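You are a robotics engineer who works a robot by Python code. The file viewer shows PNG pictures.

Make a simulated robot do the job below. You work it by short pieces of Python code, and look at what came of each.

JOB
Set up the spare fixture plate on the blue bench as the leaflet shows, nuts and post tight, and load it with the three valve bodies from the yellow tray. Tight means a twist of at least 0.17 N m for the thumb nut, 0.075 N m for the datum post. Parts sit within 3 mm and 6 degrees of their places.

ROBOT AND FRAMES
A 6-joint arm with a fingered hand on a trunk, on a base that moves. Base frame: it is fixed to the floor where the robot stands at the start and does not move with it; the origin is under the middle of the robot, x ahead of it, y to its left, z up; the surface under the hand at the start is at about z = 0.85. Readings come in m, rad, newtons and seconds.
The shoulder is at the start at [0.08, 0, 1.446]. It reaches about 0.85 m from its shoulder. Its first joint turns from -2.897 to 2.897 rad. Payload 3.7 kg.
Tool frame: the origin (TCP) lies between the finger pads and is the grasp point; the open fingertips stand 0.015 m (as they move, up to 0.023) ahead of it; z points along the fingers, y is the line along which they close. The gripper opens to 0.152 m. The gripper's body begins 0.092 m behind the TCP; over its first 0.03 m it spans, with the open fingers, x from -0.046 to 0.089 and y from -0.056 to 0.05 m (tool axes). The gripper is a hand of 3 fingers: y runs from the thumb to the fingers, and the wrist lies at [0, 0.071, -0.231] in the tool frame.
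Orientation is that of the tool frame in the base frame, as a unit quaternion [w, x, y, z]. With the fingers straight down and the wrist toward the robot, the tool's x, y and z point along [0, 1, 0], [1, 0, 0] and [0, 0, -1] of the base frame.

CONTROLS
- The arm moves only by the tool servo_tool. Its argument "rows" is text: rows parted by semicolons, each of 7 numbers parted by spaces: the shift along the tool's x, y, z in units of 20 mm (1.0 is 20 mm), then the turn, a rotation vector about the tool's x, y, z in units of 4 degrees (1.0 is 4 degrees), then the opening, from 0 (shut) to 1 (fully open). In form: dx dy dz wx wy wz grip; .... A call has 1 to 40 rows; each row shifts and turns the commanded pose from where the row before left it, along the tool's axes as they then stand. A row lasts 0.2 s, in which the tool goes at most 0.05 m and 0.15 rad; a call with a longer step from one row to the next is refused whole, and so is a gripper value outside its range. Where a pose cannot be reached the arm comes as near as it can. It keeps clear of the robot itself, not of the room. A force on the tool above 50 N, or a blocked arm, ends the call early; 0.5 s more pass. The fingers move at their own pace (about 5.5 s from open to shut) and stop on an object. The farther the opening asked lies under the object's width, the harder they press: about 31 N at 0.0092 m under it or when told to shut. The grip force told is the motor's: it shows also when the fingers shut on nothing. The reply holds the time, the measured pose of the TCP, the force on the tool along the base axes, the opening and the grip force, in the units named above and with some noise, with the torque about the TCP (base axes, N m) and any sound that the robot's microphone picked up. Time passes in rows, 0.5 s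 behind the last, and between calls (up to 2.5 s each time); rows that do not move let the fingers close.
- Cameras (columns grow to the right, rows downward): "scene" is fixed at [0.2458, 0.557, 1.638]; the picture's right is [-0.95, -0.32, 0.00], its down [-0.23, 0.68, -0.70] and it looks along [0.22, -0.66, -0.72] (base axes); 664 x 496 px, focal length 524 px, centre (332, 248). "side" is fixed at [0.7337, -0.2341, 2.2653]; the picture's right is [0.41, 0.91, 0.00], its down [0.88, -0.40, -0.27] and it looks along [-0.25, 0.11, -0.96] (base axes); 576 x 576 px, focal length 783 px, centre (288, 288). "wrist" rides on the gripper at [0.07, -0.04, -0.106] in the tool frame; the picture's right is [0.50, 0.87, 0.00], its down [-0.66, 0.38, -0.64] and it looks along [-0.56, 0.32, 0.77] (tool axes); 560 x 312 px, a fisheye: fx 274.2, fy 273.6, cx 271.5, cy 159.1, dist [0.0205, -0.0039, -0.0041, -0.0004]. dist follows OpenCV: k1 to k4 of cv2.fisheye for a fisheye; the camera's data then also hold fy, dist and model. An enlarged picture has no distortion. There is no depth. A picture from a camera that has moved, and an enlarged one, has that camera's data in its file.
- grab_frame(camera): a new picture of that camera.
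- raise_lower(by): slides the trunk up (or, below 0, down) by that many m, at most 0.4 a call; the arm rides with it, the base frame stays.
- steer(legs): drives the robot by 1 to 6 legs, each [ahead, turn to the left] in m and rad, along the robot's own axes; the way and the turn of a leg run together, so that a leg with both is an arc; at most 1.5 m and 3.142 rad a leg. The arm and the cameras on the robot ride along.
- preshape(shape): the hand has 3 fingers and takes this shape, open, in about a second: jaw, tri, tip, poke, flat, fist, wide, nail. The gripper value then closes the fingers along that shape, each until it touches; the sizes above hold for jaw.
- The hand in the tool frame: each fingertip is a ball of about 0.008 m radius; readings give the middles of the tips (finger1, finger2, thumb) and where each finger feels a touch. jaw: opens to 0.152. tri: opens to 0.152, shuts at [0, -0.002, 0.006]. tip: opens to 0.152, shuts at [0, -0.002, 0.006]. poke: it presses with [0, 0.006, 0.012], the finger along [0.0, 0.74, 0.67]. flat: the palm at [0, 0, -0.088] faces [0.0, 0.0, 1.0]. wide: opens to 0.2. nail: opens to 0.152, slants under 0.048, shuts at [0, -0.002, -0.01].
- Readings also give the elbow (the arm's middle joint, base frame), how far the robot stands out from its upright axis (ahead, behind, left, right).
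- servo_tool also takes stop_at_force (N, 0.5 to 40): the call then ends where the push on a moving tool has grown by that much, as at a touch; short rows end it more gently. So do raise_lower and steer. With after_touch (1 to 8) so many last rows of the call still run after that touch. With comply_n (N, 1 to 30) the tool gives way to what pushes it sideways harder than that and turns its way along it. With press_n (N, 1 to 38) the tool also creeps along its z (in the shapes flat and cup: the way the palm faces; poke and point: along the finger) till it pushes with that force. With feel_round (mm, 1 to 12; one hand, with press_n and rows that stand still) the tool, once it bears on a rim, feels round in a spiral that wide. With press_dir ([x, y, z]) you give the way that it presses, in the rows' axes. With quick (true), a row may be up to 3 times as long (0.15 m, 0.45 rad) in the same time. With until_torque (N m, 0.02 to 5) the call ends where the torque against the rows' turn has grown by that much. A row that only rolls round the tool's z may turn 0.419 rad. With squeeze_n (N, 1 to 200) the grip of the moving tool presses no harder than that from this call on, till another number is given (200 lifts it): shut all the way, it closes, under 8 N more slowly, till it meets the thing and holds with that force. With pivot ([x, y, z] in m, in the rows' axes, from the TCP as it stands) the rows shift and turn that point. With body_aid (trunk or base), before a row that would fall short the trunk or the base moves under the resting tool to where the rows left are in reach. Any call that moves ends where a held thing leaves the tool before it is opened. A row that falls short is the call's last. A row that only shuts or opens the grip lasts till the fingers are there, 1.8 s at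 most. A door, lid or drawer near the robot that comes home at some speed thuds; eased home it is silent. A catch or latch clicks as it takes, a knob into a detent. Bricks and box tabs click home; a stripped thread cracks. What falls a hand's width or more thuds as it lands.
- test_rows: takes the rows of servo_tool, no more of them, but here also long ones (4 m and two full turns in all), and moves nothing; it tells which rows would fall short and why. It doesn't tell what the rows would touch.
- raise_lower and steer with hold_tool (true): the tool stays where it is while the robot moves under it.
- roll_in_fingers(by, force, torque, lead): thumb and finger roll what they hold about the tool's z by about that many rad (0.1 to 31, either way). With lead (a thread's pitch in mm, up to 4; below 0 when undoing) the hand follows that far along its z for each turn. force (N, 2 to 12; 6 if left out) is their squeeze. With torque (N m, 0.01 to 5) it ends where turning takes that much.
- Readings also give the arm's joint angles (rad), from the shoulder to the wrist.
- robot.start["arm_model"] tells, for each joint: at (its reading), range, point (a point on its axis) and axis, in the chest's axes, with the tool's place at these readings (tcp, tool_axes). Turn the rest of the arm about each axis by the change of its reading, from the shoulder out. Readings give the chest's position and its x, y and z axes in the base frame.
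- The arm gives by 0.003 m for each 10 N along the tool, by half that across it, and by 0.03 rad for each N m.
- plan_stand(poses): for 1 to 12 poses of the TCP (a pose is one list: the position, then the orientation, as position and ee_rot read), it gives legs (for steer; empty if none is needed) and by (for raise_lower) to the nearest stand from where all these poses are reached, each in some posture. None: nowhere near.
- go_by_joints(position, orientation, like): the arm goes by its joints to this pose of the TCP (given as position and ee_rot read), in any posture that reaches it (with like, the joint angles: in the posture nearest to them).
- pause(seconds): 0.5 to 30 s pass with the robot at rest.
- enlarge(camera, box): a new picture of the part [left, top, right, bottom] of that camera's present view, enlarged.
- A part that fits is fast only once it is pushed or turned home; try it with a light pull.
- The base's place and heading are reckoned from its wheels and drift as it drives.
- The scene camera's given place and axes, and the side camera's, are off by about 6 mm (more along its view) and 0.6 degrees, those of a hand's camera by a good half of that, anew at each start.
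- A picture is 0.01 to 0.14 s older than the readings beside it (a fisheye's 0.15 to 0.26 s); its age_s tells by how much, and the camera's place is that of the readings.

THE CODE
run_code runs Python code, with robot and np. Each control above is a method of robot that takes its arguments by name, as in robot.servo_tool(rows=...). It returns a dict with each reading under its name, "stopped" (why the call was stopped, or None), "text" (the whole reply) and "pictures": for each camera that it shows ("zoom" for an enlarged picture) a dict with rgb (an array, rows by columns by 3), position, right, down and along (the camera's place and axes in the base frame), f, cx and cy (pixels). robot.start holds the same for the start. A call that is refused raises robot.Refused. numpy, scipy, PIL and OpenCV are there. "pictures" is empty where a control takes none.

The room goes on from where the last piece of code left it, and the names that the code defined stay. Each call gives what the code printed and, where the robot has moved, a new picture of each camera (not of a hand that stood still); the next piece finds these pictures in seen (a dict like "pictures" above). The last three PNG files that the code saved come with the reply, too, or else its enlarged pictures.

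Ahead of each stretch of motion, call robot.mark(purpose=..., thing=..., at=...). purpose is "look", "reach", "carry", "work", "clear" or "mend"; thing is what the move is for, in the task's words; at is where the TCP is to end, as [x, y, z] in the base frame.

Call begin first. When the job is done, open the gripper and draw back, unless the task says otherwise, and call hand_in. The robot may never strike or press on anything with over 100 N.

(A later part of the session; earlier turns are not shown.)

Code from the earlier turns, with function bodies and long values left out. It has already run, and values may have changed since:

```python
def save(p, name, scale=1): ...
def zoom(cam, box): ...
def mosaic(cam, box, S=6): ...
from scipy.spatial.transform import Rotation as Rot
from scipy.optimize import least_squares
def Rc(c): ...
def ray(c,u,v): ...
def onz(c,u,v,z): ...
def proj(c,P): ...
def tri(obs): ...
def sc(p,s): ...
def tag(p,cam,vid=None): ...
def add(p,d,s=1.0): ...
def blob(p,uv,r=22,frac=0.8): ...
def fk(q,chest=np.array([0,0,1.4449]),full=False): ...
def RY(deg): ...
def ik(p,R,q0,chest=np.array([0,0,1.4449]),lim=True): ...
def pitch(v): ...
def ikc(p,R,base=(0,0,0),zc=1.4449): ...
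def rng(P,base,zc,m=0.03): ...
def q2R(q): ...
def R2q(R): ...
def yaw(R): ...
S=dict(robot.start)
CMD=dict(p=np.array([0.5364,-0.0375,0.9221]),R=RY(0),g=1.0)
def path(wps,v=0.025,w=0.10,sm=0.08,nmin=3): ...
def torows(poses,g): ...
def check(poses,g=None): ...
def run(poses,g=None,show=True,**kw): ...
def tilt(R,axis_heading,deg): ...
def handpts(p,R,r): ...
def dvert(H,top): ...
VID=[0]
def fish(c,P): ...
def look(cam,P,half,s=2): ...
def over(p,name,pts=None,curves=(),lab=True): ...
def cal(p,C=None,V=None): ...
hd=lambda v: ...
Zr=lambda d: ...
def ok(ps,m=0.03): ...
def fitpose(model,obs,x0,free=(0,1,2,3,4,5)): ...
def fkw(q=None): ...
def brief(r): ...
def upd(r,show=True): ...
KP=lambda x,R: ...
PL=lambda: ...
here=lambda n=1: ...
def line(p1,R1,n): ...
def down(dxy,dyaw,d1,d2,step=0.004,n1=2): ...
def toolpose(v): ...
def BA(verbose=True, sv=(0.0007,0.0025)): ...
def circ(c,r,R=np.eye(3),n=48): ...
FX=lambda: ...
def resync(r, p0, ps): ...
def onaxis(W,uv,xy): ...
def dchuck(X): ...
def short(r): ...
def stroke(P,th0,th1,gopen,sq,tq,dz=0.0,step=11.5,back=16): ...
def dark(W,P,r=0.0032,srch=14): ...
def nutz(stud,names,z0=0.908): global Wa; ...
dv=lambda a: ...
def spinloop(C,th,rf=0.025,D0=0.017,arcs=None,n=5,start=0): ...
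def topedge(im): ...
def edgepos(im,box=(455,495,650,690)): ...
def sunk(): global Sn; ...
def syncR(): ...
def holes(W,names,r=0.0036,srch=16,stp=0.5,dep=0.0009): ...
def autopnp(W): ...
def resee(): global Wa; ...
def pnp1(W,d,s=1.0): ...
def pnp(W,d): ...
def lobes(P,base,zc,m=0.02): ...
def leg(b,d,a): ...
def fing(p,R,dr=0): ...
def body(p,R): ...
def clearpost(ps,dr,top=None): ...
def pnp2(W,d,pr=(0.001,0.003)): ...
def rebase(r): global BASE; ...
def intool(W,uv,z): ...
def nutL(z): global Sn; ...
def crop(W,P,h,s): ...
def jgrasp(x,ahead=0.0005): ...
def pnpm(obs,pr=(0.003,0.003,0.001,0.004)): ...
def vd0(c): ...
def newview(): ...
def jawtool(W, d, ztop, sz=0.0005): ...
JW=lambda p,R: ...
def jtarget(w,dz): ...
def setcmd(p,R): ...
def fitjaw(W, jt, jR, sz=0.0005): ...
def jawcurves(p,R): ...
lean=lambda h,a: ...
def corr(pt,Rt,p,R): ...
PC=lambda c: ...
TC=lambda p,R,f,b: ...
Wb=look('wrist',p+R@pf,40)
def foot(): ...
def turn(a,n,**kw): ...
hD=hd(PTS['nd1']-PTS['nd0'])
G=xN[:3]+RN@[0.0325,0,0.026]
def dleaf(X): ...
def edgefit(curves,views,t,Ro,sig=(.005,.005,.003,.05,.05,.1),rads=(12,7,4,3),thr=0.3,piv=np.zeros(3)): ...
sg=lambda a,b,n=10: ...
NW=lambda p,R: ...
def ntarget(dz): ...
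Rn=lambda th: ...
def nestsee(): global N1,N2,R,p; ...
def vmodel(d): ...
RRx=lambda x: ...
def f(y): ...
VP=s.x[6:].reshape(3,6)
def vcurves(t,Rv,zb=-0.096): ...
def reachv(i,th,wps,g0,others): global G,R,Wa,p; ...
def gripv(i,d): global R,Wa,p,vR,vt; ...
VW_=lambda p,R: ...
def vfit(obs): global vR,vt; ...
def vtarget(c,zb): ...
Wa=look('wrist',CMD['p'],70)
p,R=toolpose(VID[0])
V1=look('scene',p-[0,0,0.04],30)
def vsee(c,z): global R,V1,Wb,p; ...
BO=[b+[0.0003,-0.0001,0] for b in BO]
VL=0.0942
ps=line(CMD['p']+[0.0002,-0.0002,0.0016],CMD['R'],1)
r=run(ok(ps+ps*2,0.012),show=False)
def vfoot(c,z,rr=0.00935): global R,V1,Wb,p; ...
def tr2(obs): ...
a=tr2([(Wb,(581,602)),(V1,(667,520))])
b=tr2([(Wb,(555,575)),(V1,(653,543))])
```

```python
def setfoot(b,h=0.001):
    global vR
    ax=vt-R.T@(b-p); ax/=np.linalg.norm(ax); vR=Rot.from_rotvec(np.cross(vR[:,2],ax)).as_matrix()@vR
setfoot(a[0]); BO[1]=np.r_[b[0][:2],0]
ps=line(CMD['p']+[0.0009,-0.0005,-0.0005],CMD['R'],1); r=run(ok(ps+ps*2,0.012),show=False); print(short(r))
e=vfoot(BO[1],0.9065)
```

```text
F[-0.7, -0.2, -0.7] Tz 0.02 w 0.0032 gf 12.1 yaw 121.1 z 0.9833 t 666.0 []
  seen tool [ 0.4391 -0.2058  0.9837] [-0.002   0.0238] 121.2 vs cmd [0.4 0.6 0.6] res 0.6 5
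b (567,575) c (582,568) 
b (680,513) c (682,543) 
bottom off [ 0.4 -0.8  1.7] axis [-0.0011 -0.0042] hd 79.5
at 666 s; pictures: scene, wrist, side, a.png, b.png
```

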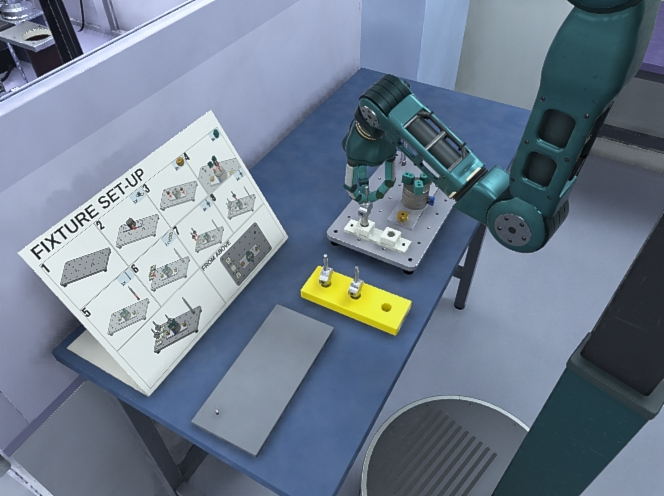

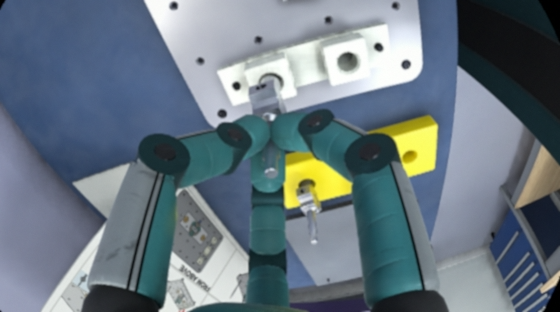

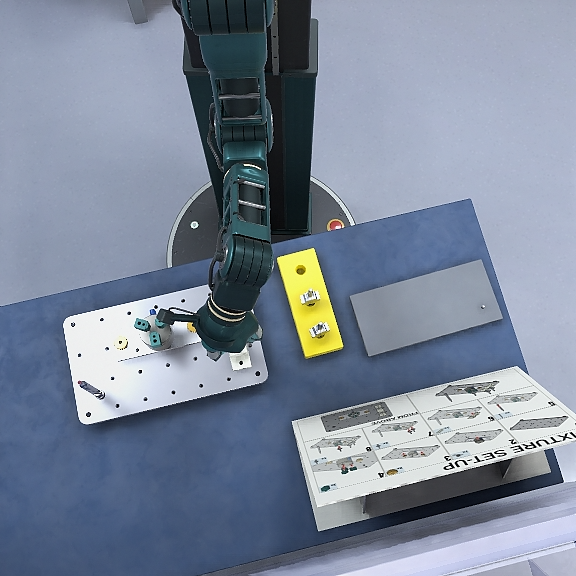

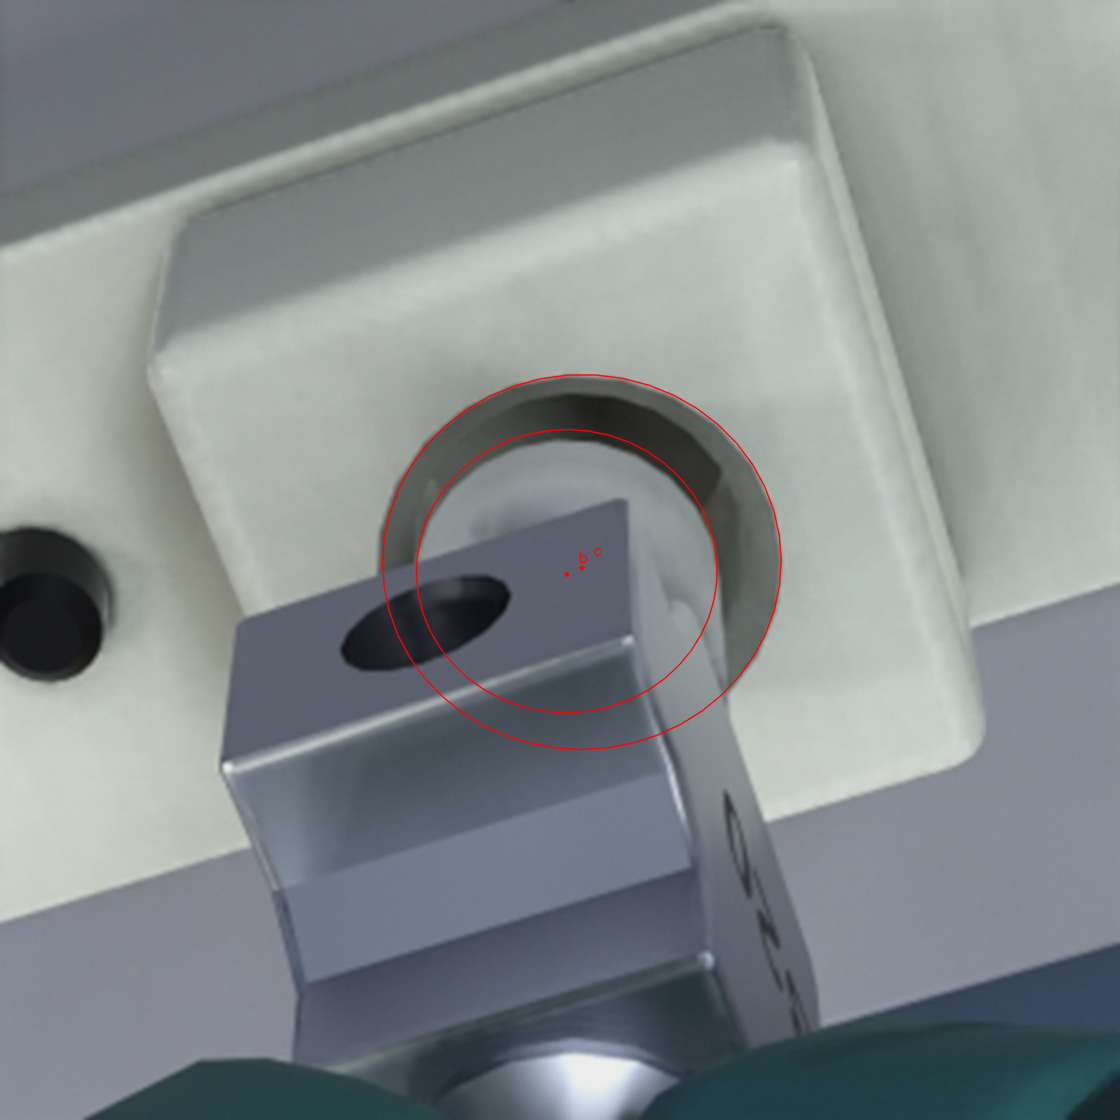

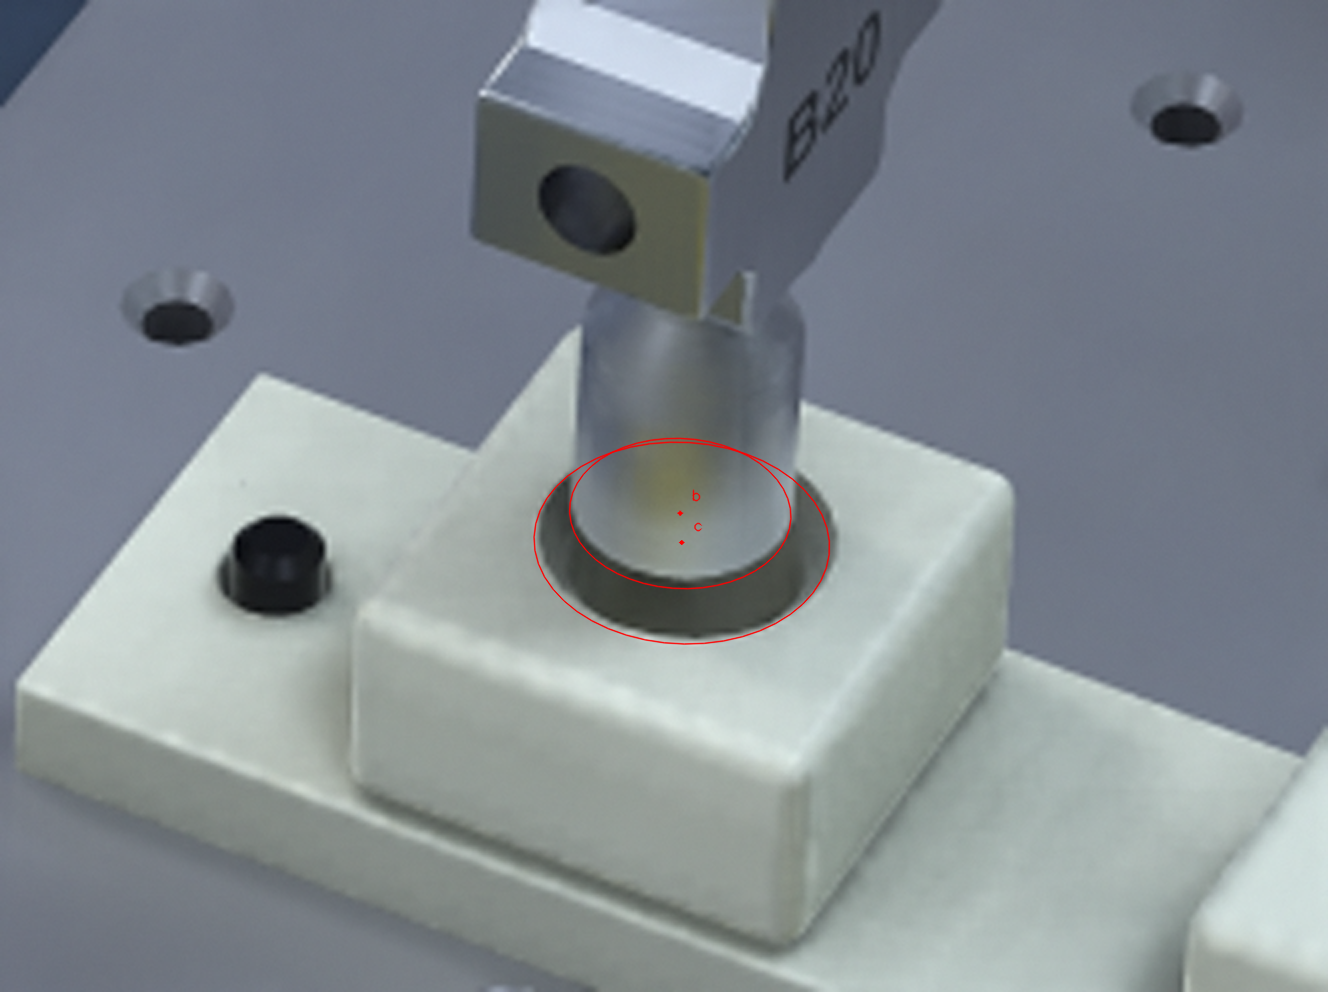

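```python
def sink(dxy,d1,dtot,**kw):
    p0=CMD['p']+[dxy[0],dxy[1],0]; zs=list(np.arange(0.0005,d1,0.0008)); zs+=list(np.arange(zs[-1]+0.0015,dtot+0.002,0.002))
    r=run(ok([(p0-[0,0,z],CMD['R']) for z in zs],0.012),stop_at_force=3,**kw); resync(r,None,None); return r
r=sink((-0.0002,0.0004),0.005,0.02)
e=vfoot(BO[1],0.9065)
```

```text
{'t': 669.6, 'position': [0.4396, -0.2051, 0.966], 'wrist_force': [-0.2, -0.1, 0.7], 'torque': [-0.03, -0.02, 0.02], 'grip_width': 0.0036, 'grip_force': 12.4, 'fingertips': [[0.0091, 0.0052, 0.0053], [-0.0089, 0.0047, 0.0054], [-0.0002, -0.008, 0.0057]], 'touch': [[0.0043, 0.0025, 0.0058], [-0.0038, 0.0032, 0.0058], [-0.0003, -0.0026, 0.0062]]}
  !! stopped in row 14: the force on the tool changed by as much as was asked; the commanded pose now lies on the row's line, as far along as the tool got
>> yaw 121.11 z [-0.0001  0.0228] | cmd [ 0.4385 -0.206   0.9631] 121.21 | err mm [1.1 0.9 2.9] fk [2.1 0.5 3.1] chest z 1.4784
cmd z -> 0.966056945360815
  seen tool [ 0.4384 -0.2045  0.9655] [-0.001   0.0204] 121.2 vs cmd [-0.1  1.6 -0.6] res 0.6 5
b (567,575) c (561,738) 
b (673,511) c (682,319) 
bottom off [ -0.2   0.3 -16.5] axis [-0.0021 -0.0009] hd 79.5
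at 670 s; pictures: scene, wrist, side, a.png, b.png
```

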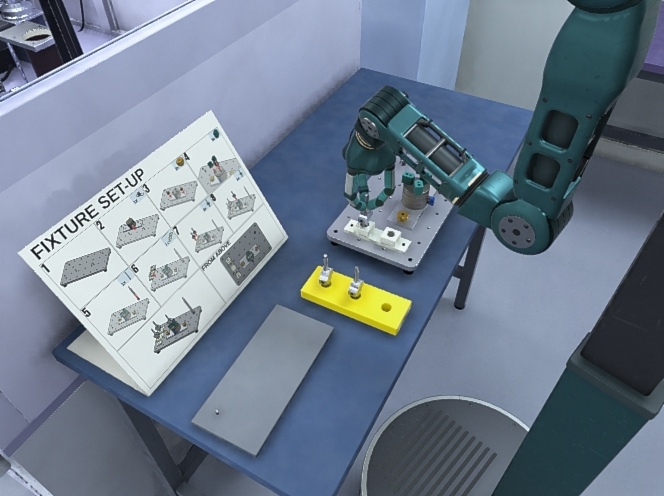

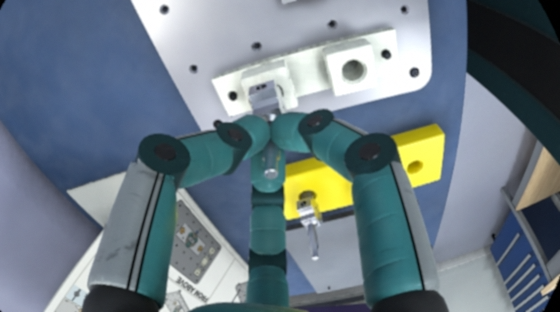

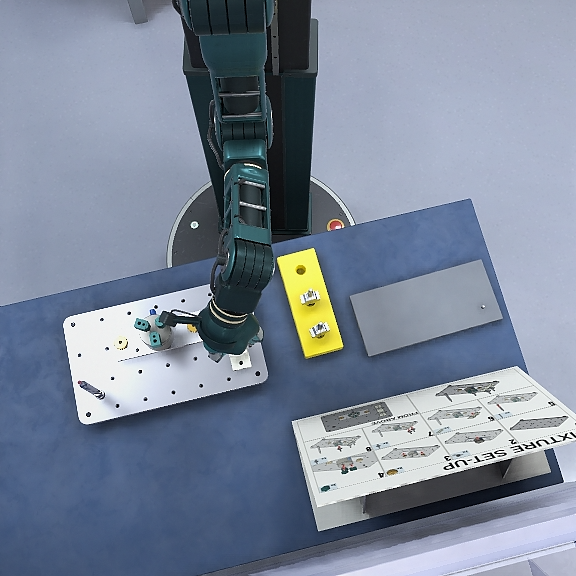

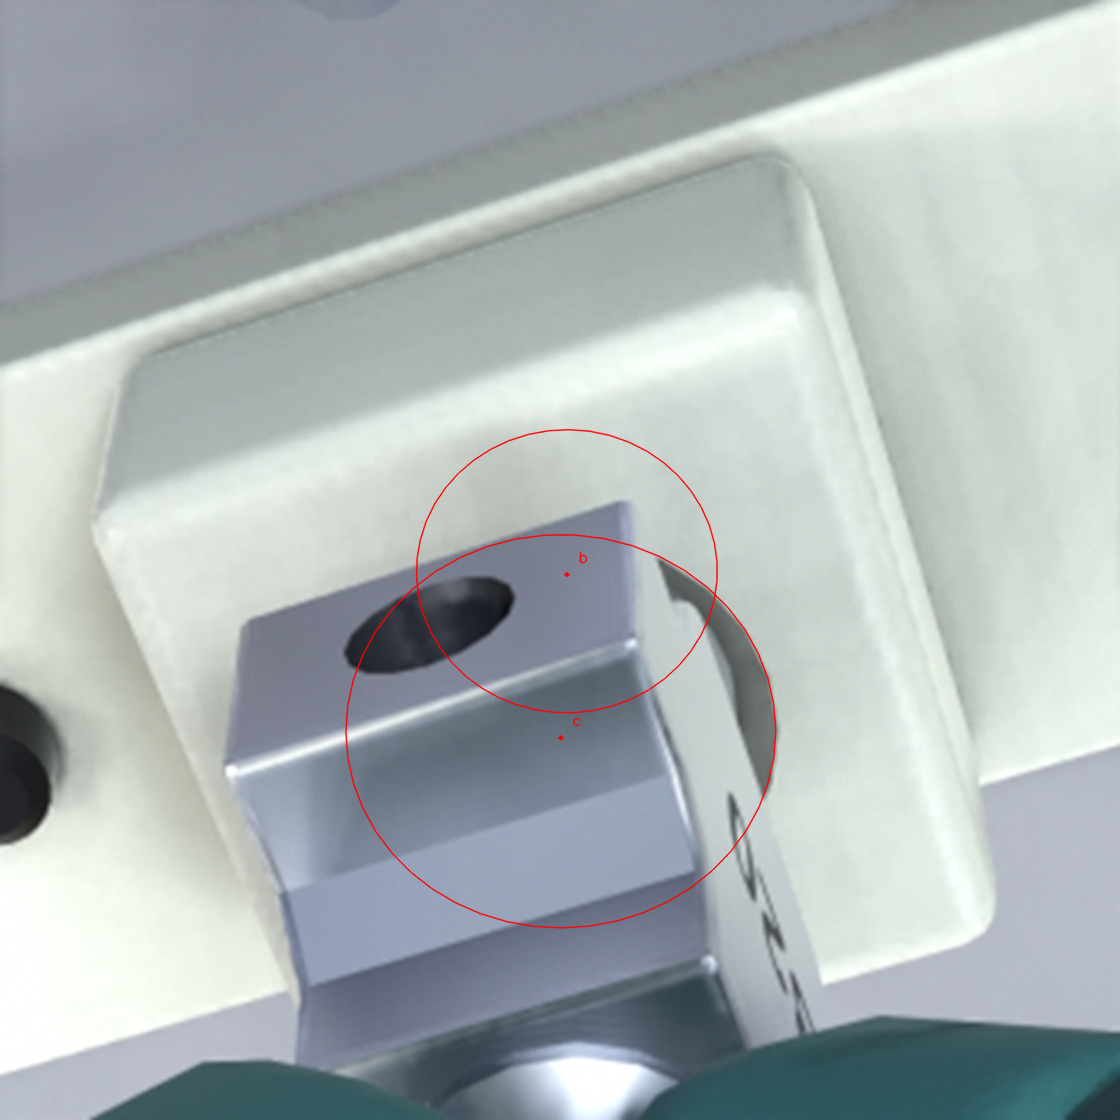

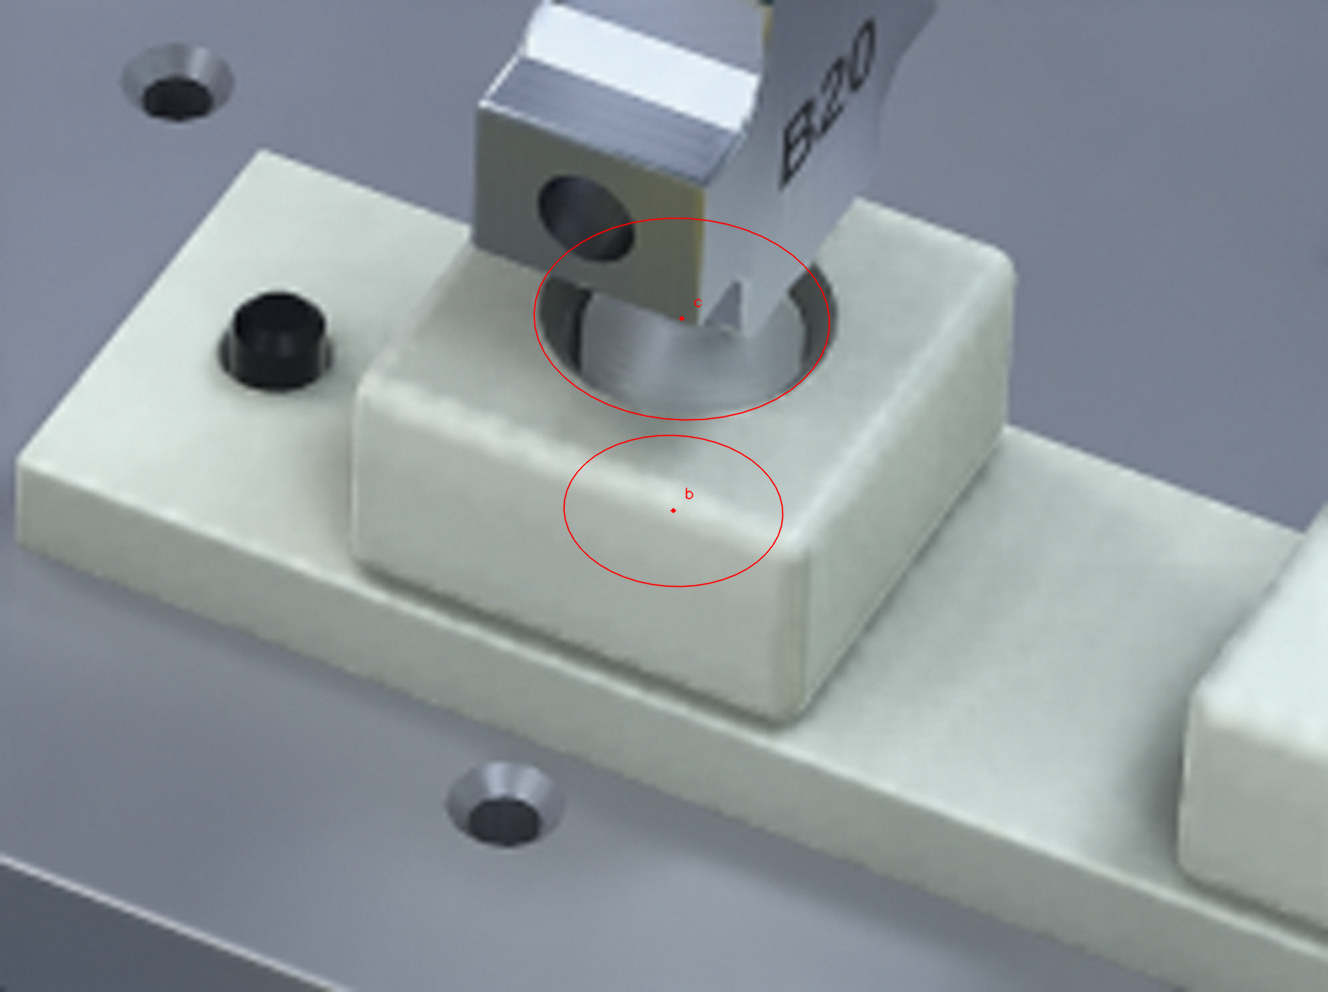

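```python
p0=CMD['p'].copy(); TF=np.r_[BO[1][:2],0.9847]
robot.mark(purpose='clear',thing='valve body',at=list(p0+[0,0,0.05]))
r=run(here(1),0.2,show=False); print(short(r),np.round((np.array(r['position'])-CMD['p'])*1000,1))
reachv(1,113,[(p0+[0,0.001,0.03],CMD['R']),(p0+[-0.001,0.008,0.055],120),((0.415,-0.09,1.012),115)],0.22,[VP[2][:3],TF])
N1=look('scene',TF-[0,0,0.04],30); over(N1,'b.png',{},vcurves(TF,Zr(79.45),-VL)[:4])
N2=look('side',TF-[0,0,0.04],48); over(N2,'c.png',{},vcurves(TF,Zr(79.45),-VL)[:4])
```

```text
F[0.5, 0.0, 0.5] Tz -0.03 w 0.0299 gf 0.2 yaw 121.1 z 0.9657 t 670.9 [] [ 1.   0.9 -0.4]
17 clear [0.0082 0.0383 0.0074]
{'t': 674.8, 'position': [0.4085, -0.0483, 0.9304], 'wrist_force': [-0.1, 0.0, 0.5], 'torque': [-0.01, 0.02, 0.01], 'grip_width': 0.0214, 'grip_force': 0.1, 'fingertips': [[0.014, 0.0081, 0.0054], [-0.0128, 0.0075, 0.0052], [-0.0003, -0.0165, 0.0044]]}
>> yaw 112.84 z [ 0.0043 -0.0012] | cmd [ 0.4085 -0.0487  0.9319] 113.00 | err mm [ 0.   0.4 -1.5] fk [ 1.6  0.5 -1.1] chest z 1.4784
T (561,761) pa (772,440) pb (602,514) ma (565,89) mb (380,182) pa0 (767,367) pb0 (605,439) ma0 (570,25) mb0 (395,116) hp (685,440) hm (476,103) ta (729,427) tb (548,506) tc (618,242) td (429,332)
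at 675 s; pictures: scene, wrist, side, a.png, b.png, c.png
```

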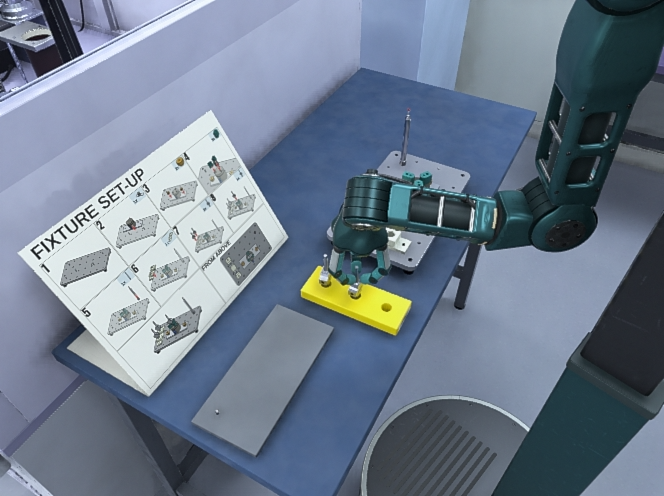

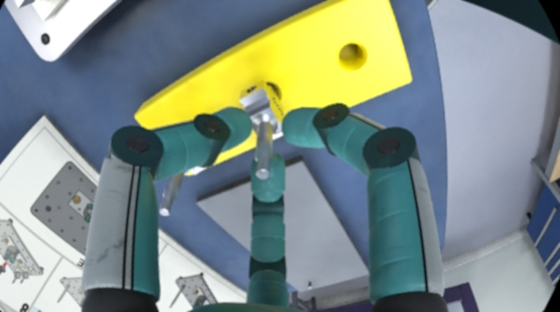

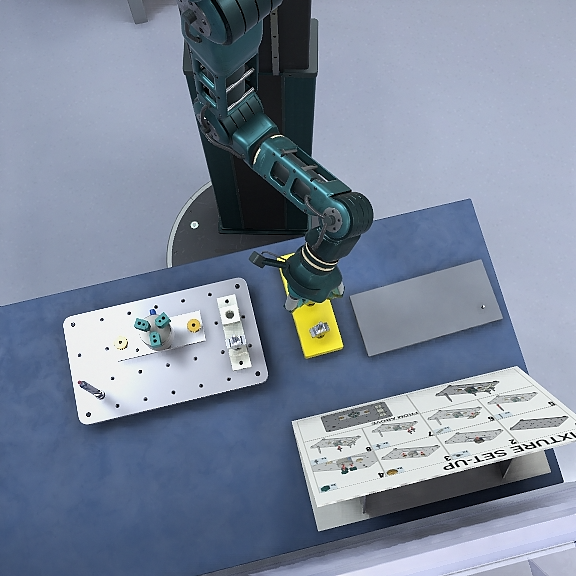

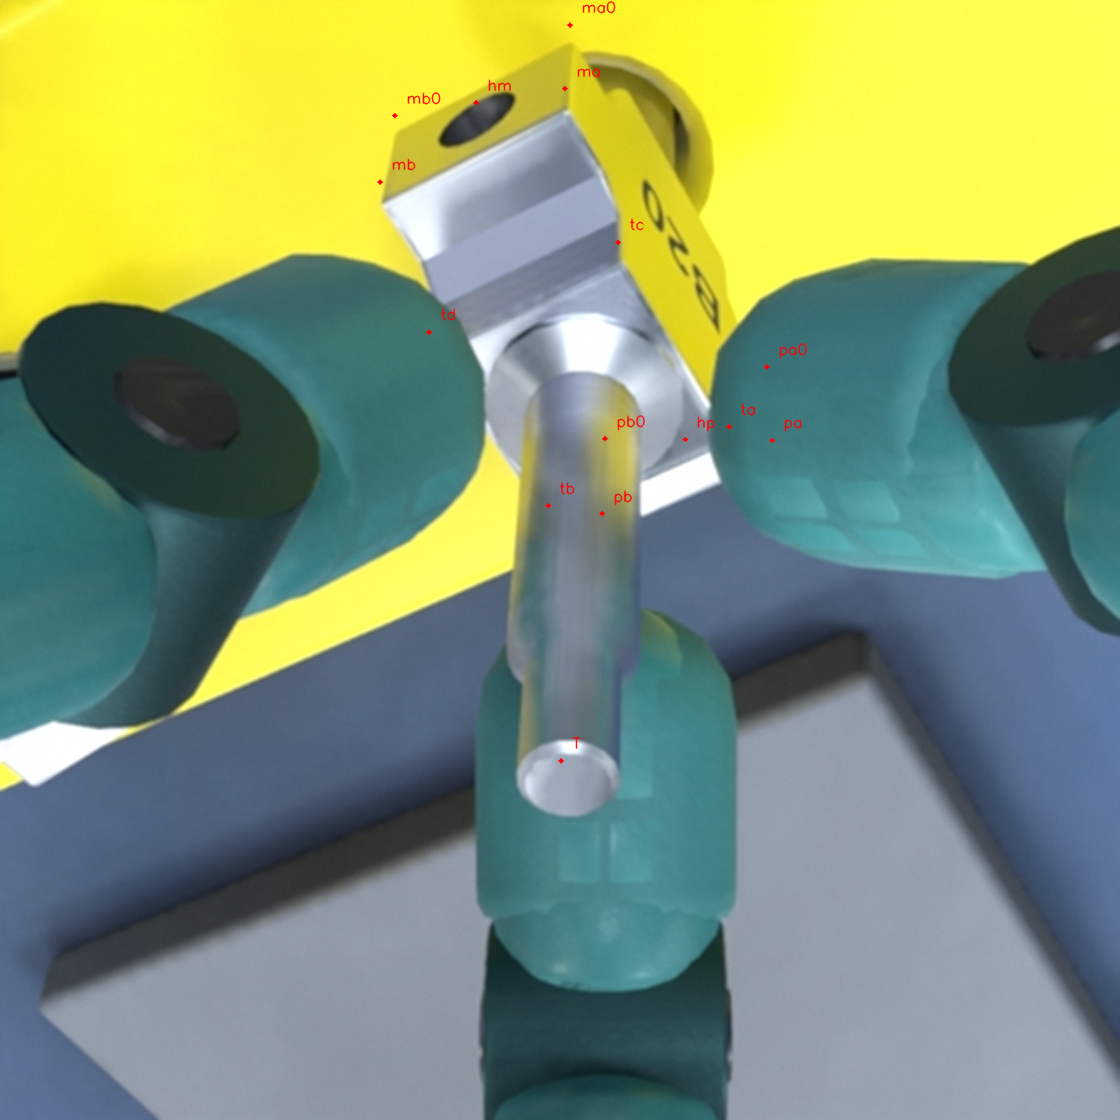

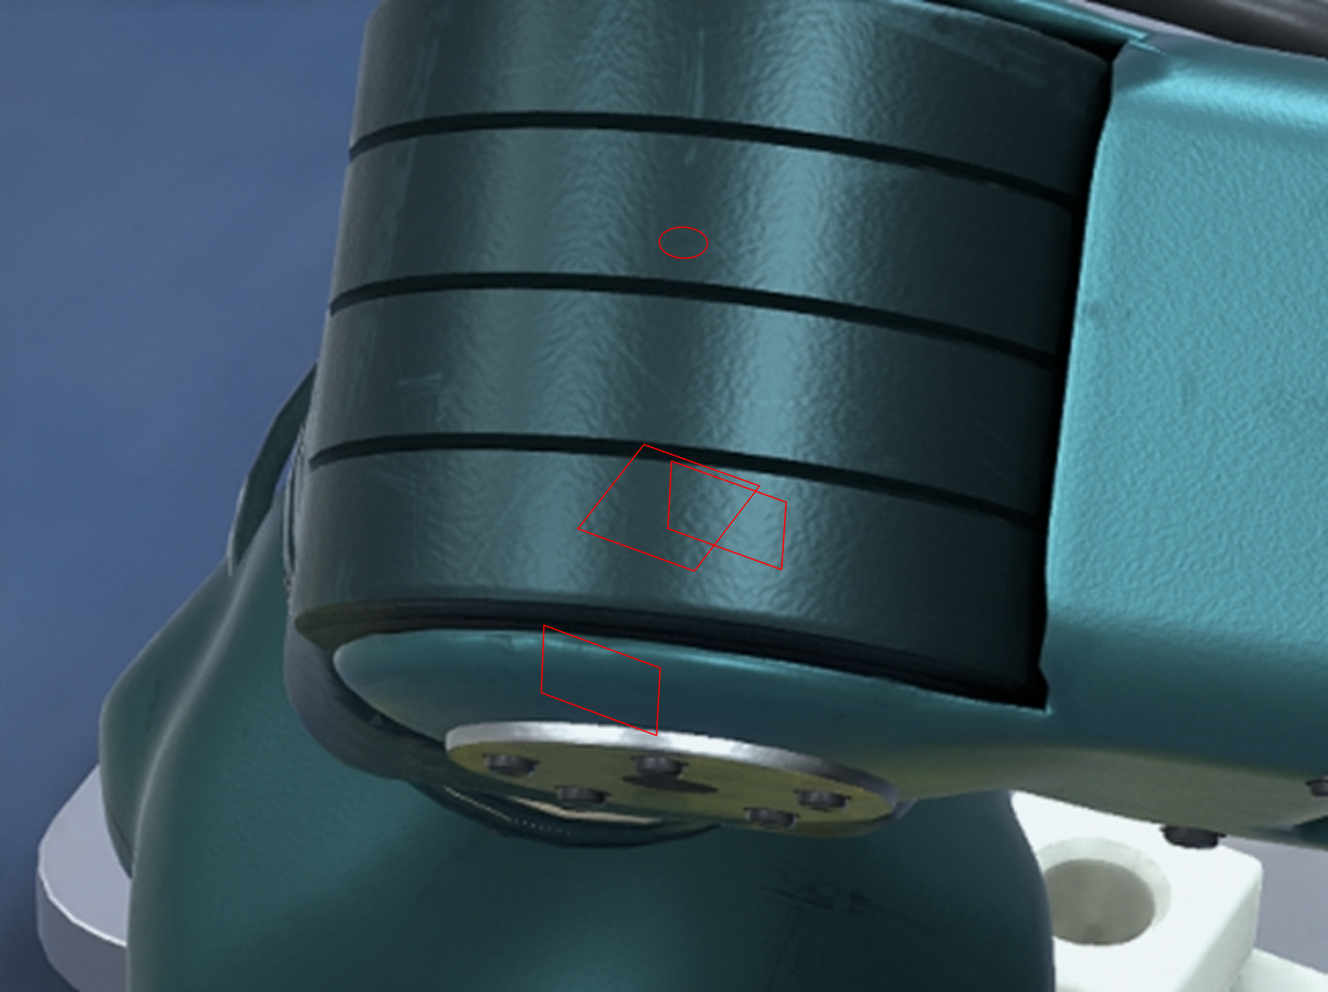

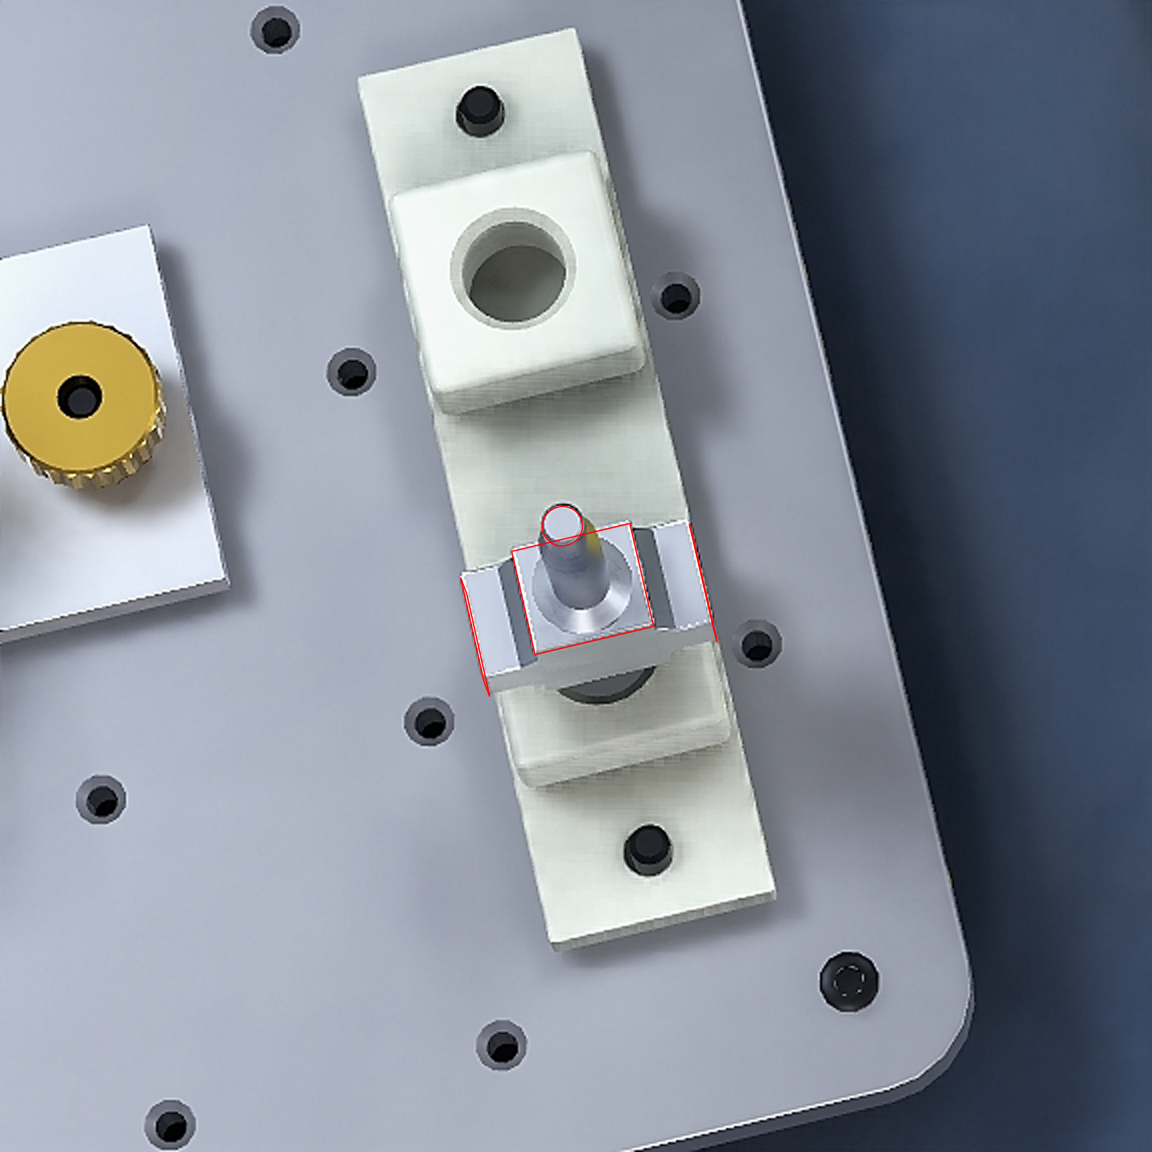

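```python
G=G-CMD['R'][:,1]*0.0014
gripv(1,dict(T=(568,783),hm=(478,120),ma=(568,108),mb=(382,201),ma0=(572,43),mb0=(398,132),tc=(621,265)))
def liftv():
    global Wa,p,R,V1
    p0=CMD['p'].copy()
    r=run(ok([(p0+[0,0,dz],CMD['R']) for dz in (0.002,0.006,0.011,0.016,0.021,0.026,0.031,0.031)],0.012),stop_at_force=4); resync(r,None,None)
    newview(); Wa=look('wrist',CMD['p'],70); p,R=toolpose(VID[0]); over(Wa,'a.png',VW_(p,R))
    V1=look('scene',p-[0,0,0.04],30); over(V1,'b.png',VW_(p,R),vcurves(p+R@vt,R@vR,-VL)[-1:])
robot.mark(purpose='carry',thing='valve body',at=list(vtarget(BO[0],0.8905)[0]))
if S['grip_force']>8: liftv()
```

```text
res [-0.3  0.6  0.6  1.2 -0.4 -0.1  1.  -0.1  0.   0.3 -1.1  1.4  0.3 -3.2] tool [ 0.4071 -0.047   0.9304] [0.0067 0.0009] 113.2 vs cmd [-1.4  1.7 -1.6] vs reading [-1.4  1.3 -0. ]
off [ 0.002  -0.002   0.0021]
{'t': 676.5, 'position': [0.4108, -0.0511, 0.9322], 'wrist_force': [1.0, 0.2, 0.3], 'mean force': [0.2, 0.16, -0.07], 'torque': [-0.01, -0.01, -0.04], 'grip_width': 0.0032, 'grip_force': 12.0, 'fingertips': [[0.0088, 0.0046, 0.0062], [-0.008, 0.0048, 0.0061], [0.0001, -0.0092, 0.0063]], 'touch': [[0.0035, 0.0012, 0.0063], [-0.0031, 0.0018, 0.0063], [0.0012, -0.0038, 0.0062]]}
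>> yaw 112.84 z [ 0.0043 -0.0012] | cmd [ 0.4104 -0.0507  0.934 ] 113.00 | err mm [ 0.4 -0.4 -1.8] fk [ 1.3 -0.5 -1.1] chest z 1.4784
T (582,774) pa (774,455) pb (605,527) ma (574,109) mb (390,201) pa0 (766,382) pb0 (605,453) ma0 (576,46) mb0 (402,135) hp (686,454) hm (484,123) ta (734,442) tb (554,520) tc (627,261) td (439,350) 
{'t': 678.3, 'position': [0.4103, -0.0502, 0.9639], 'wrist_force': [-0.3, -0.1, -0.2], 'torque': [0.03, -0.03, -0.01], 'grip_width': 0.0032, 'grip_force': 11.4, 'fingertips': [[0.0088, 0.0046, 0.0062], [-0.008, 0.0048, 0.0061], [0.0001, -0.0092, 0.0063]], 'touch': [[0.0047, 0.0025, 0.0063], [-0.0033, 0.0021, 0.0056], [0.0014, -0.0035, 0.006]]}
>> yaw 112.84 z [ 0.0067 -0.0027] | cmd [ 0.4104 -0.0507  0.965 ] 113.00 | err mm [-0.1  0.5 -1.1] fk [ 1.3 -0.7 -1.2] chest z 1.4784
T (607,757) pa (799,438) pb (630,511) ma (599,92) mb (415,184) pa0 (791,365) pb0 (630,436) ma0 (601,29) mb0 (427,118) hp (711,437) hm (509,106) ta (759,425) tb (579,503) tc (652,244) td (464,333) 
T (681,144) pa (666,594) pb (535,543) ma (800,383) mb (672,335) pa0 (663,660) pb0 (534,610) ma0 (797,450) mb0 (669,402) hp (599,602) hm (734,392) ta (702,486) tb (570,437) tc (771,378) td (641,329)
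at 678 s; pictures: scene, wrist, side, a.png, b.png
```

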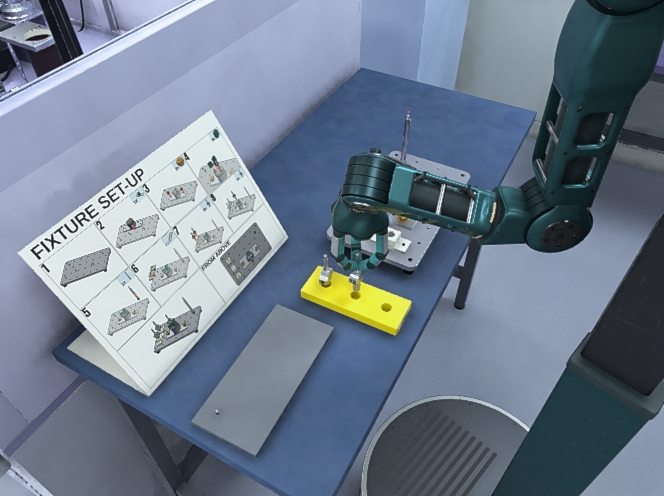

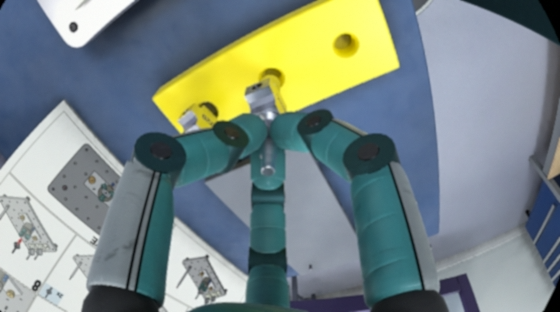

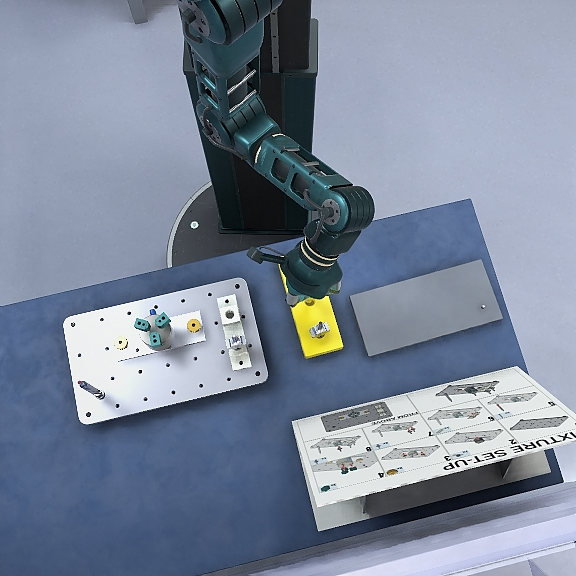

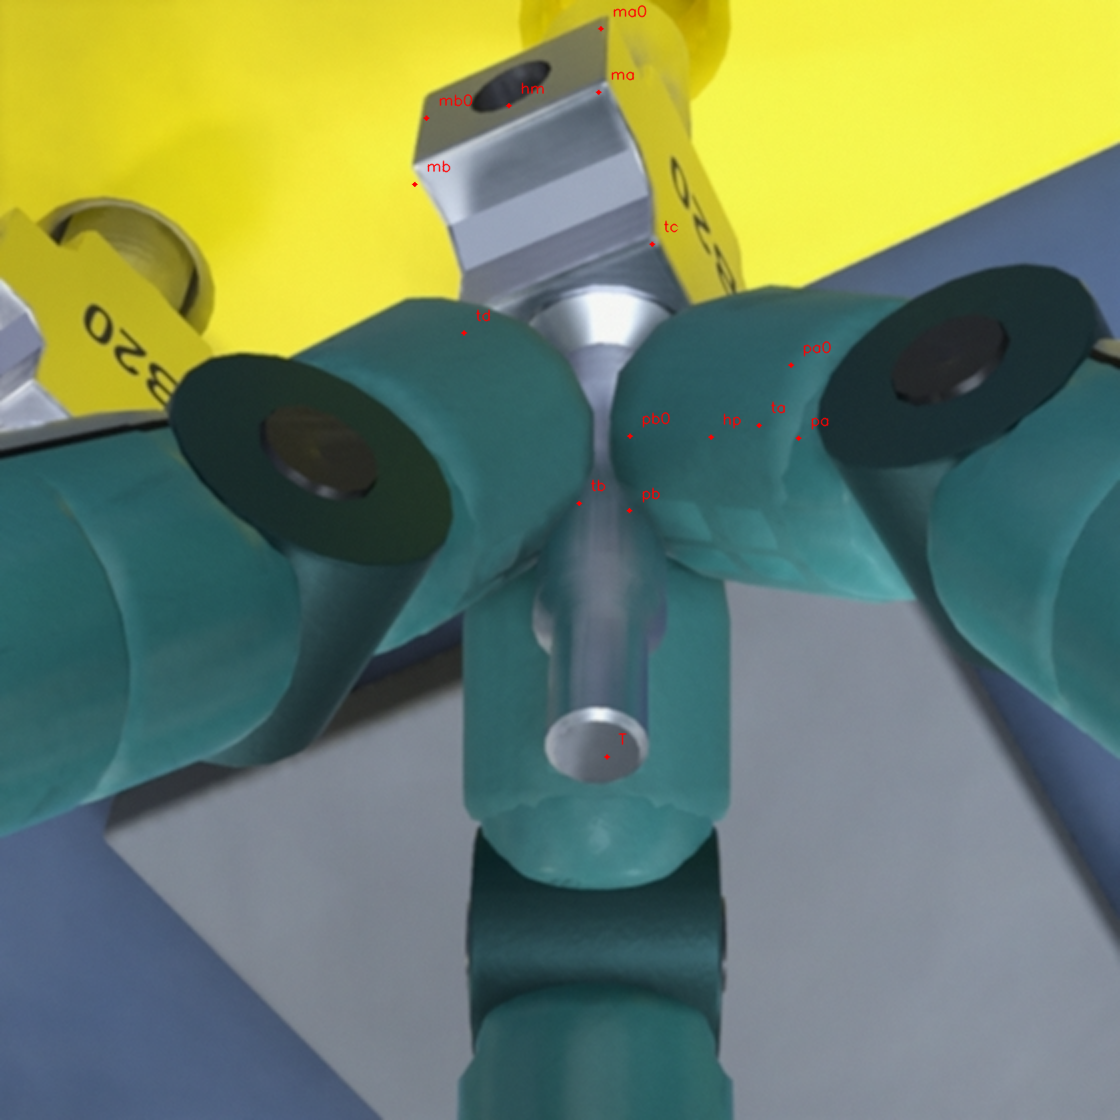

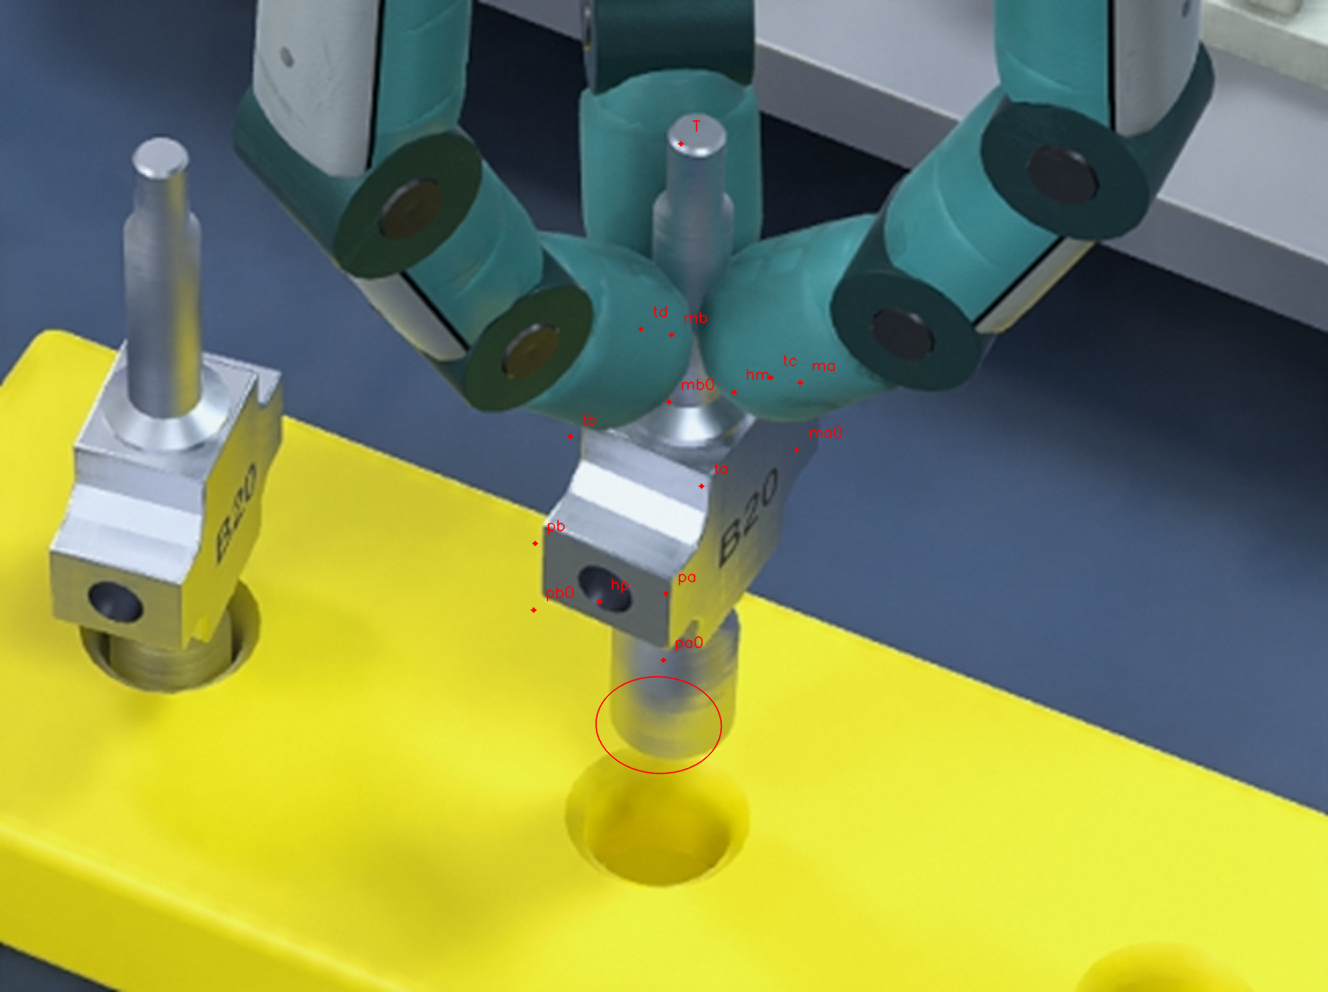

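```python
vfit([(Wa,dict(T=(597,751),hm=(511,87),ma=(607,82),mb=(413,162),ma0=(608,16),mb0=(426,95),tc=(655,240)))])
BO[0]=BO[1]-Zr(hD)@[0.058,0,0]; print(BO[0],onz(cal(N2),513,268,0.9065))
pt,Rt=vtarget(BO[0],0.9105); print(pt,yaw(Rt),Rt[:2,2]); p0=CMD['p'].copy(); pt=pt+[0,-0.0012,0.0005]
ps=path([(p0+[-0.005,-0.025,0.02],CMD['R']),((0.388,-0.125,1.001),Rt),(pt+[0.0,0.002,0.015],Rt),(pt+[0,0,0.004],Rt)],v=0.016,w=0.08,sm=0.10); ps+=[(pt+[0,0,z],Rt) for z in (0.0015,0,0,0)]
print(min(dvert(fing(p_,R_,-0.012),TF)-0.015 for p_,R_ in ps+[(pt-[0,0,0.021],Rt)]))
r=run(ok(ps,0.012))
e=vfoot(BO[0],0.9065)
```

```text
pose [ 0.4091 -0.0491  0.9815 77.0207 -0.6029  0.1894] res [ 0.1  0.6  1.3  1.3 -0.1 -0.6  0.9 -0.5  0.1  1.1 -0.9 -0.3 -1.4 -2.2]
in tool [ 0.0001  0.0006 -0.0182] [-0.0106  0.0056 -0.9999] bottom [ 0.4088 -0.0501  0.8873]
[ 0.3805 -0.1925  0.    ] [ 0.3799 -0.1926  0.9065]
[ 0.3809 -0.1928  0.9865] 115.54983963697777 [0.0072 0.0096]
0.03221825713865704
{'t': 682.2, 'position': [0.3826, -0.1944, 0.9862], 'wrist_force': [0.3, 0.1, -0.4], 'mean force': [-0.12, -0.07, -0.55], 'torque': [-0.01, -0.01, 0.01], 'grip_width': 0.0033, 'grip_force': 11.5, 'fingertips': [[0.0088, 0.0046, 0.0062], [-0.008, 0.0048, 0.0061], [0.0001, -0.0092, 0.0063]], 'touch': [[0.0042, 0.0027, 0.0067], [-0.0026, 0.0024, 0.0063], [0.0005, -0.0034, 0.0058]]}
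>> yaw 115.29 z [0.0084 0.008 ] | cmd [ 0.3809 -0.194   0.987 ] 115.55 | err mm [ 1.7 -0.4 -0.8] fk [ 2.   0.2 -0.9] chest z 1.4784
  seen tool [ 0.3803 -0.1926  0.986 ] [0.0086 0.0072] 115.5 vs cmd [-0.6  1.4 -1.1] res 0.3 5
b (573,575) c (564,548) 
b (664,526) c (652,563) 
bottom off [-0.5  0.1  3.4] axis [-0.0013  0.0024] hd 79.4
at 682 s; pictures: scene, wrist, side, a.png, b.png
```

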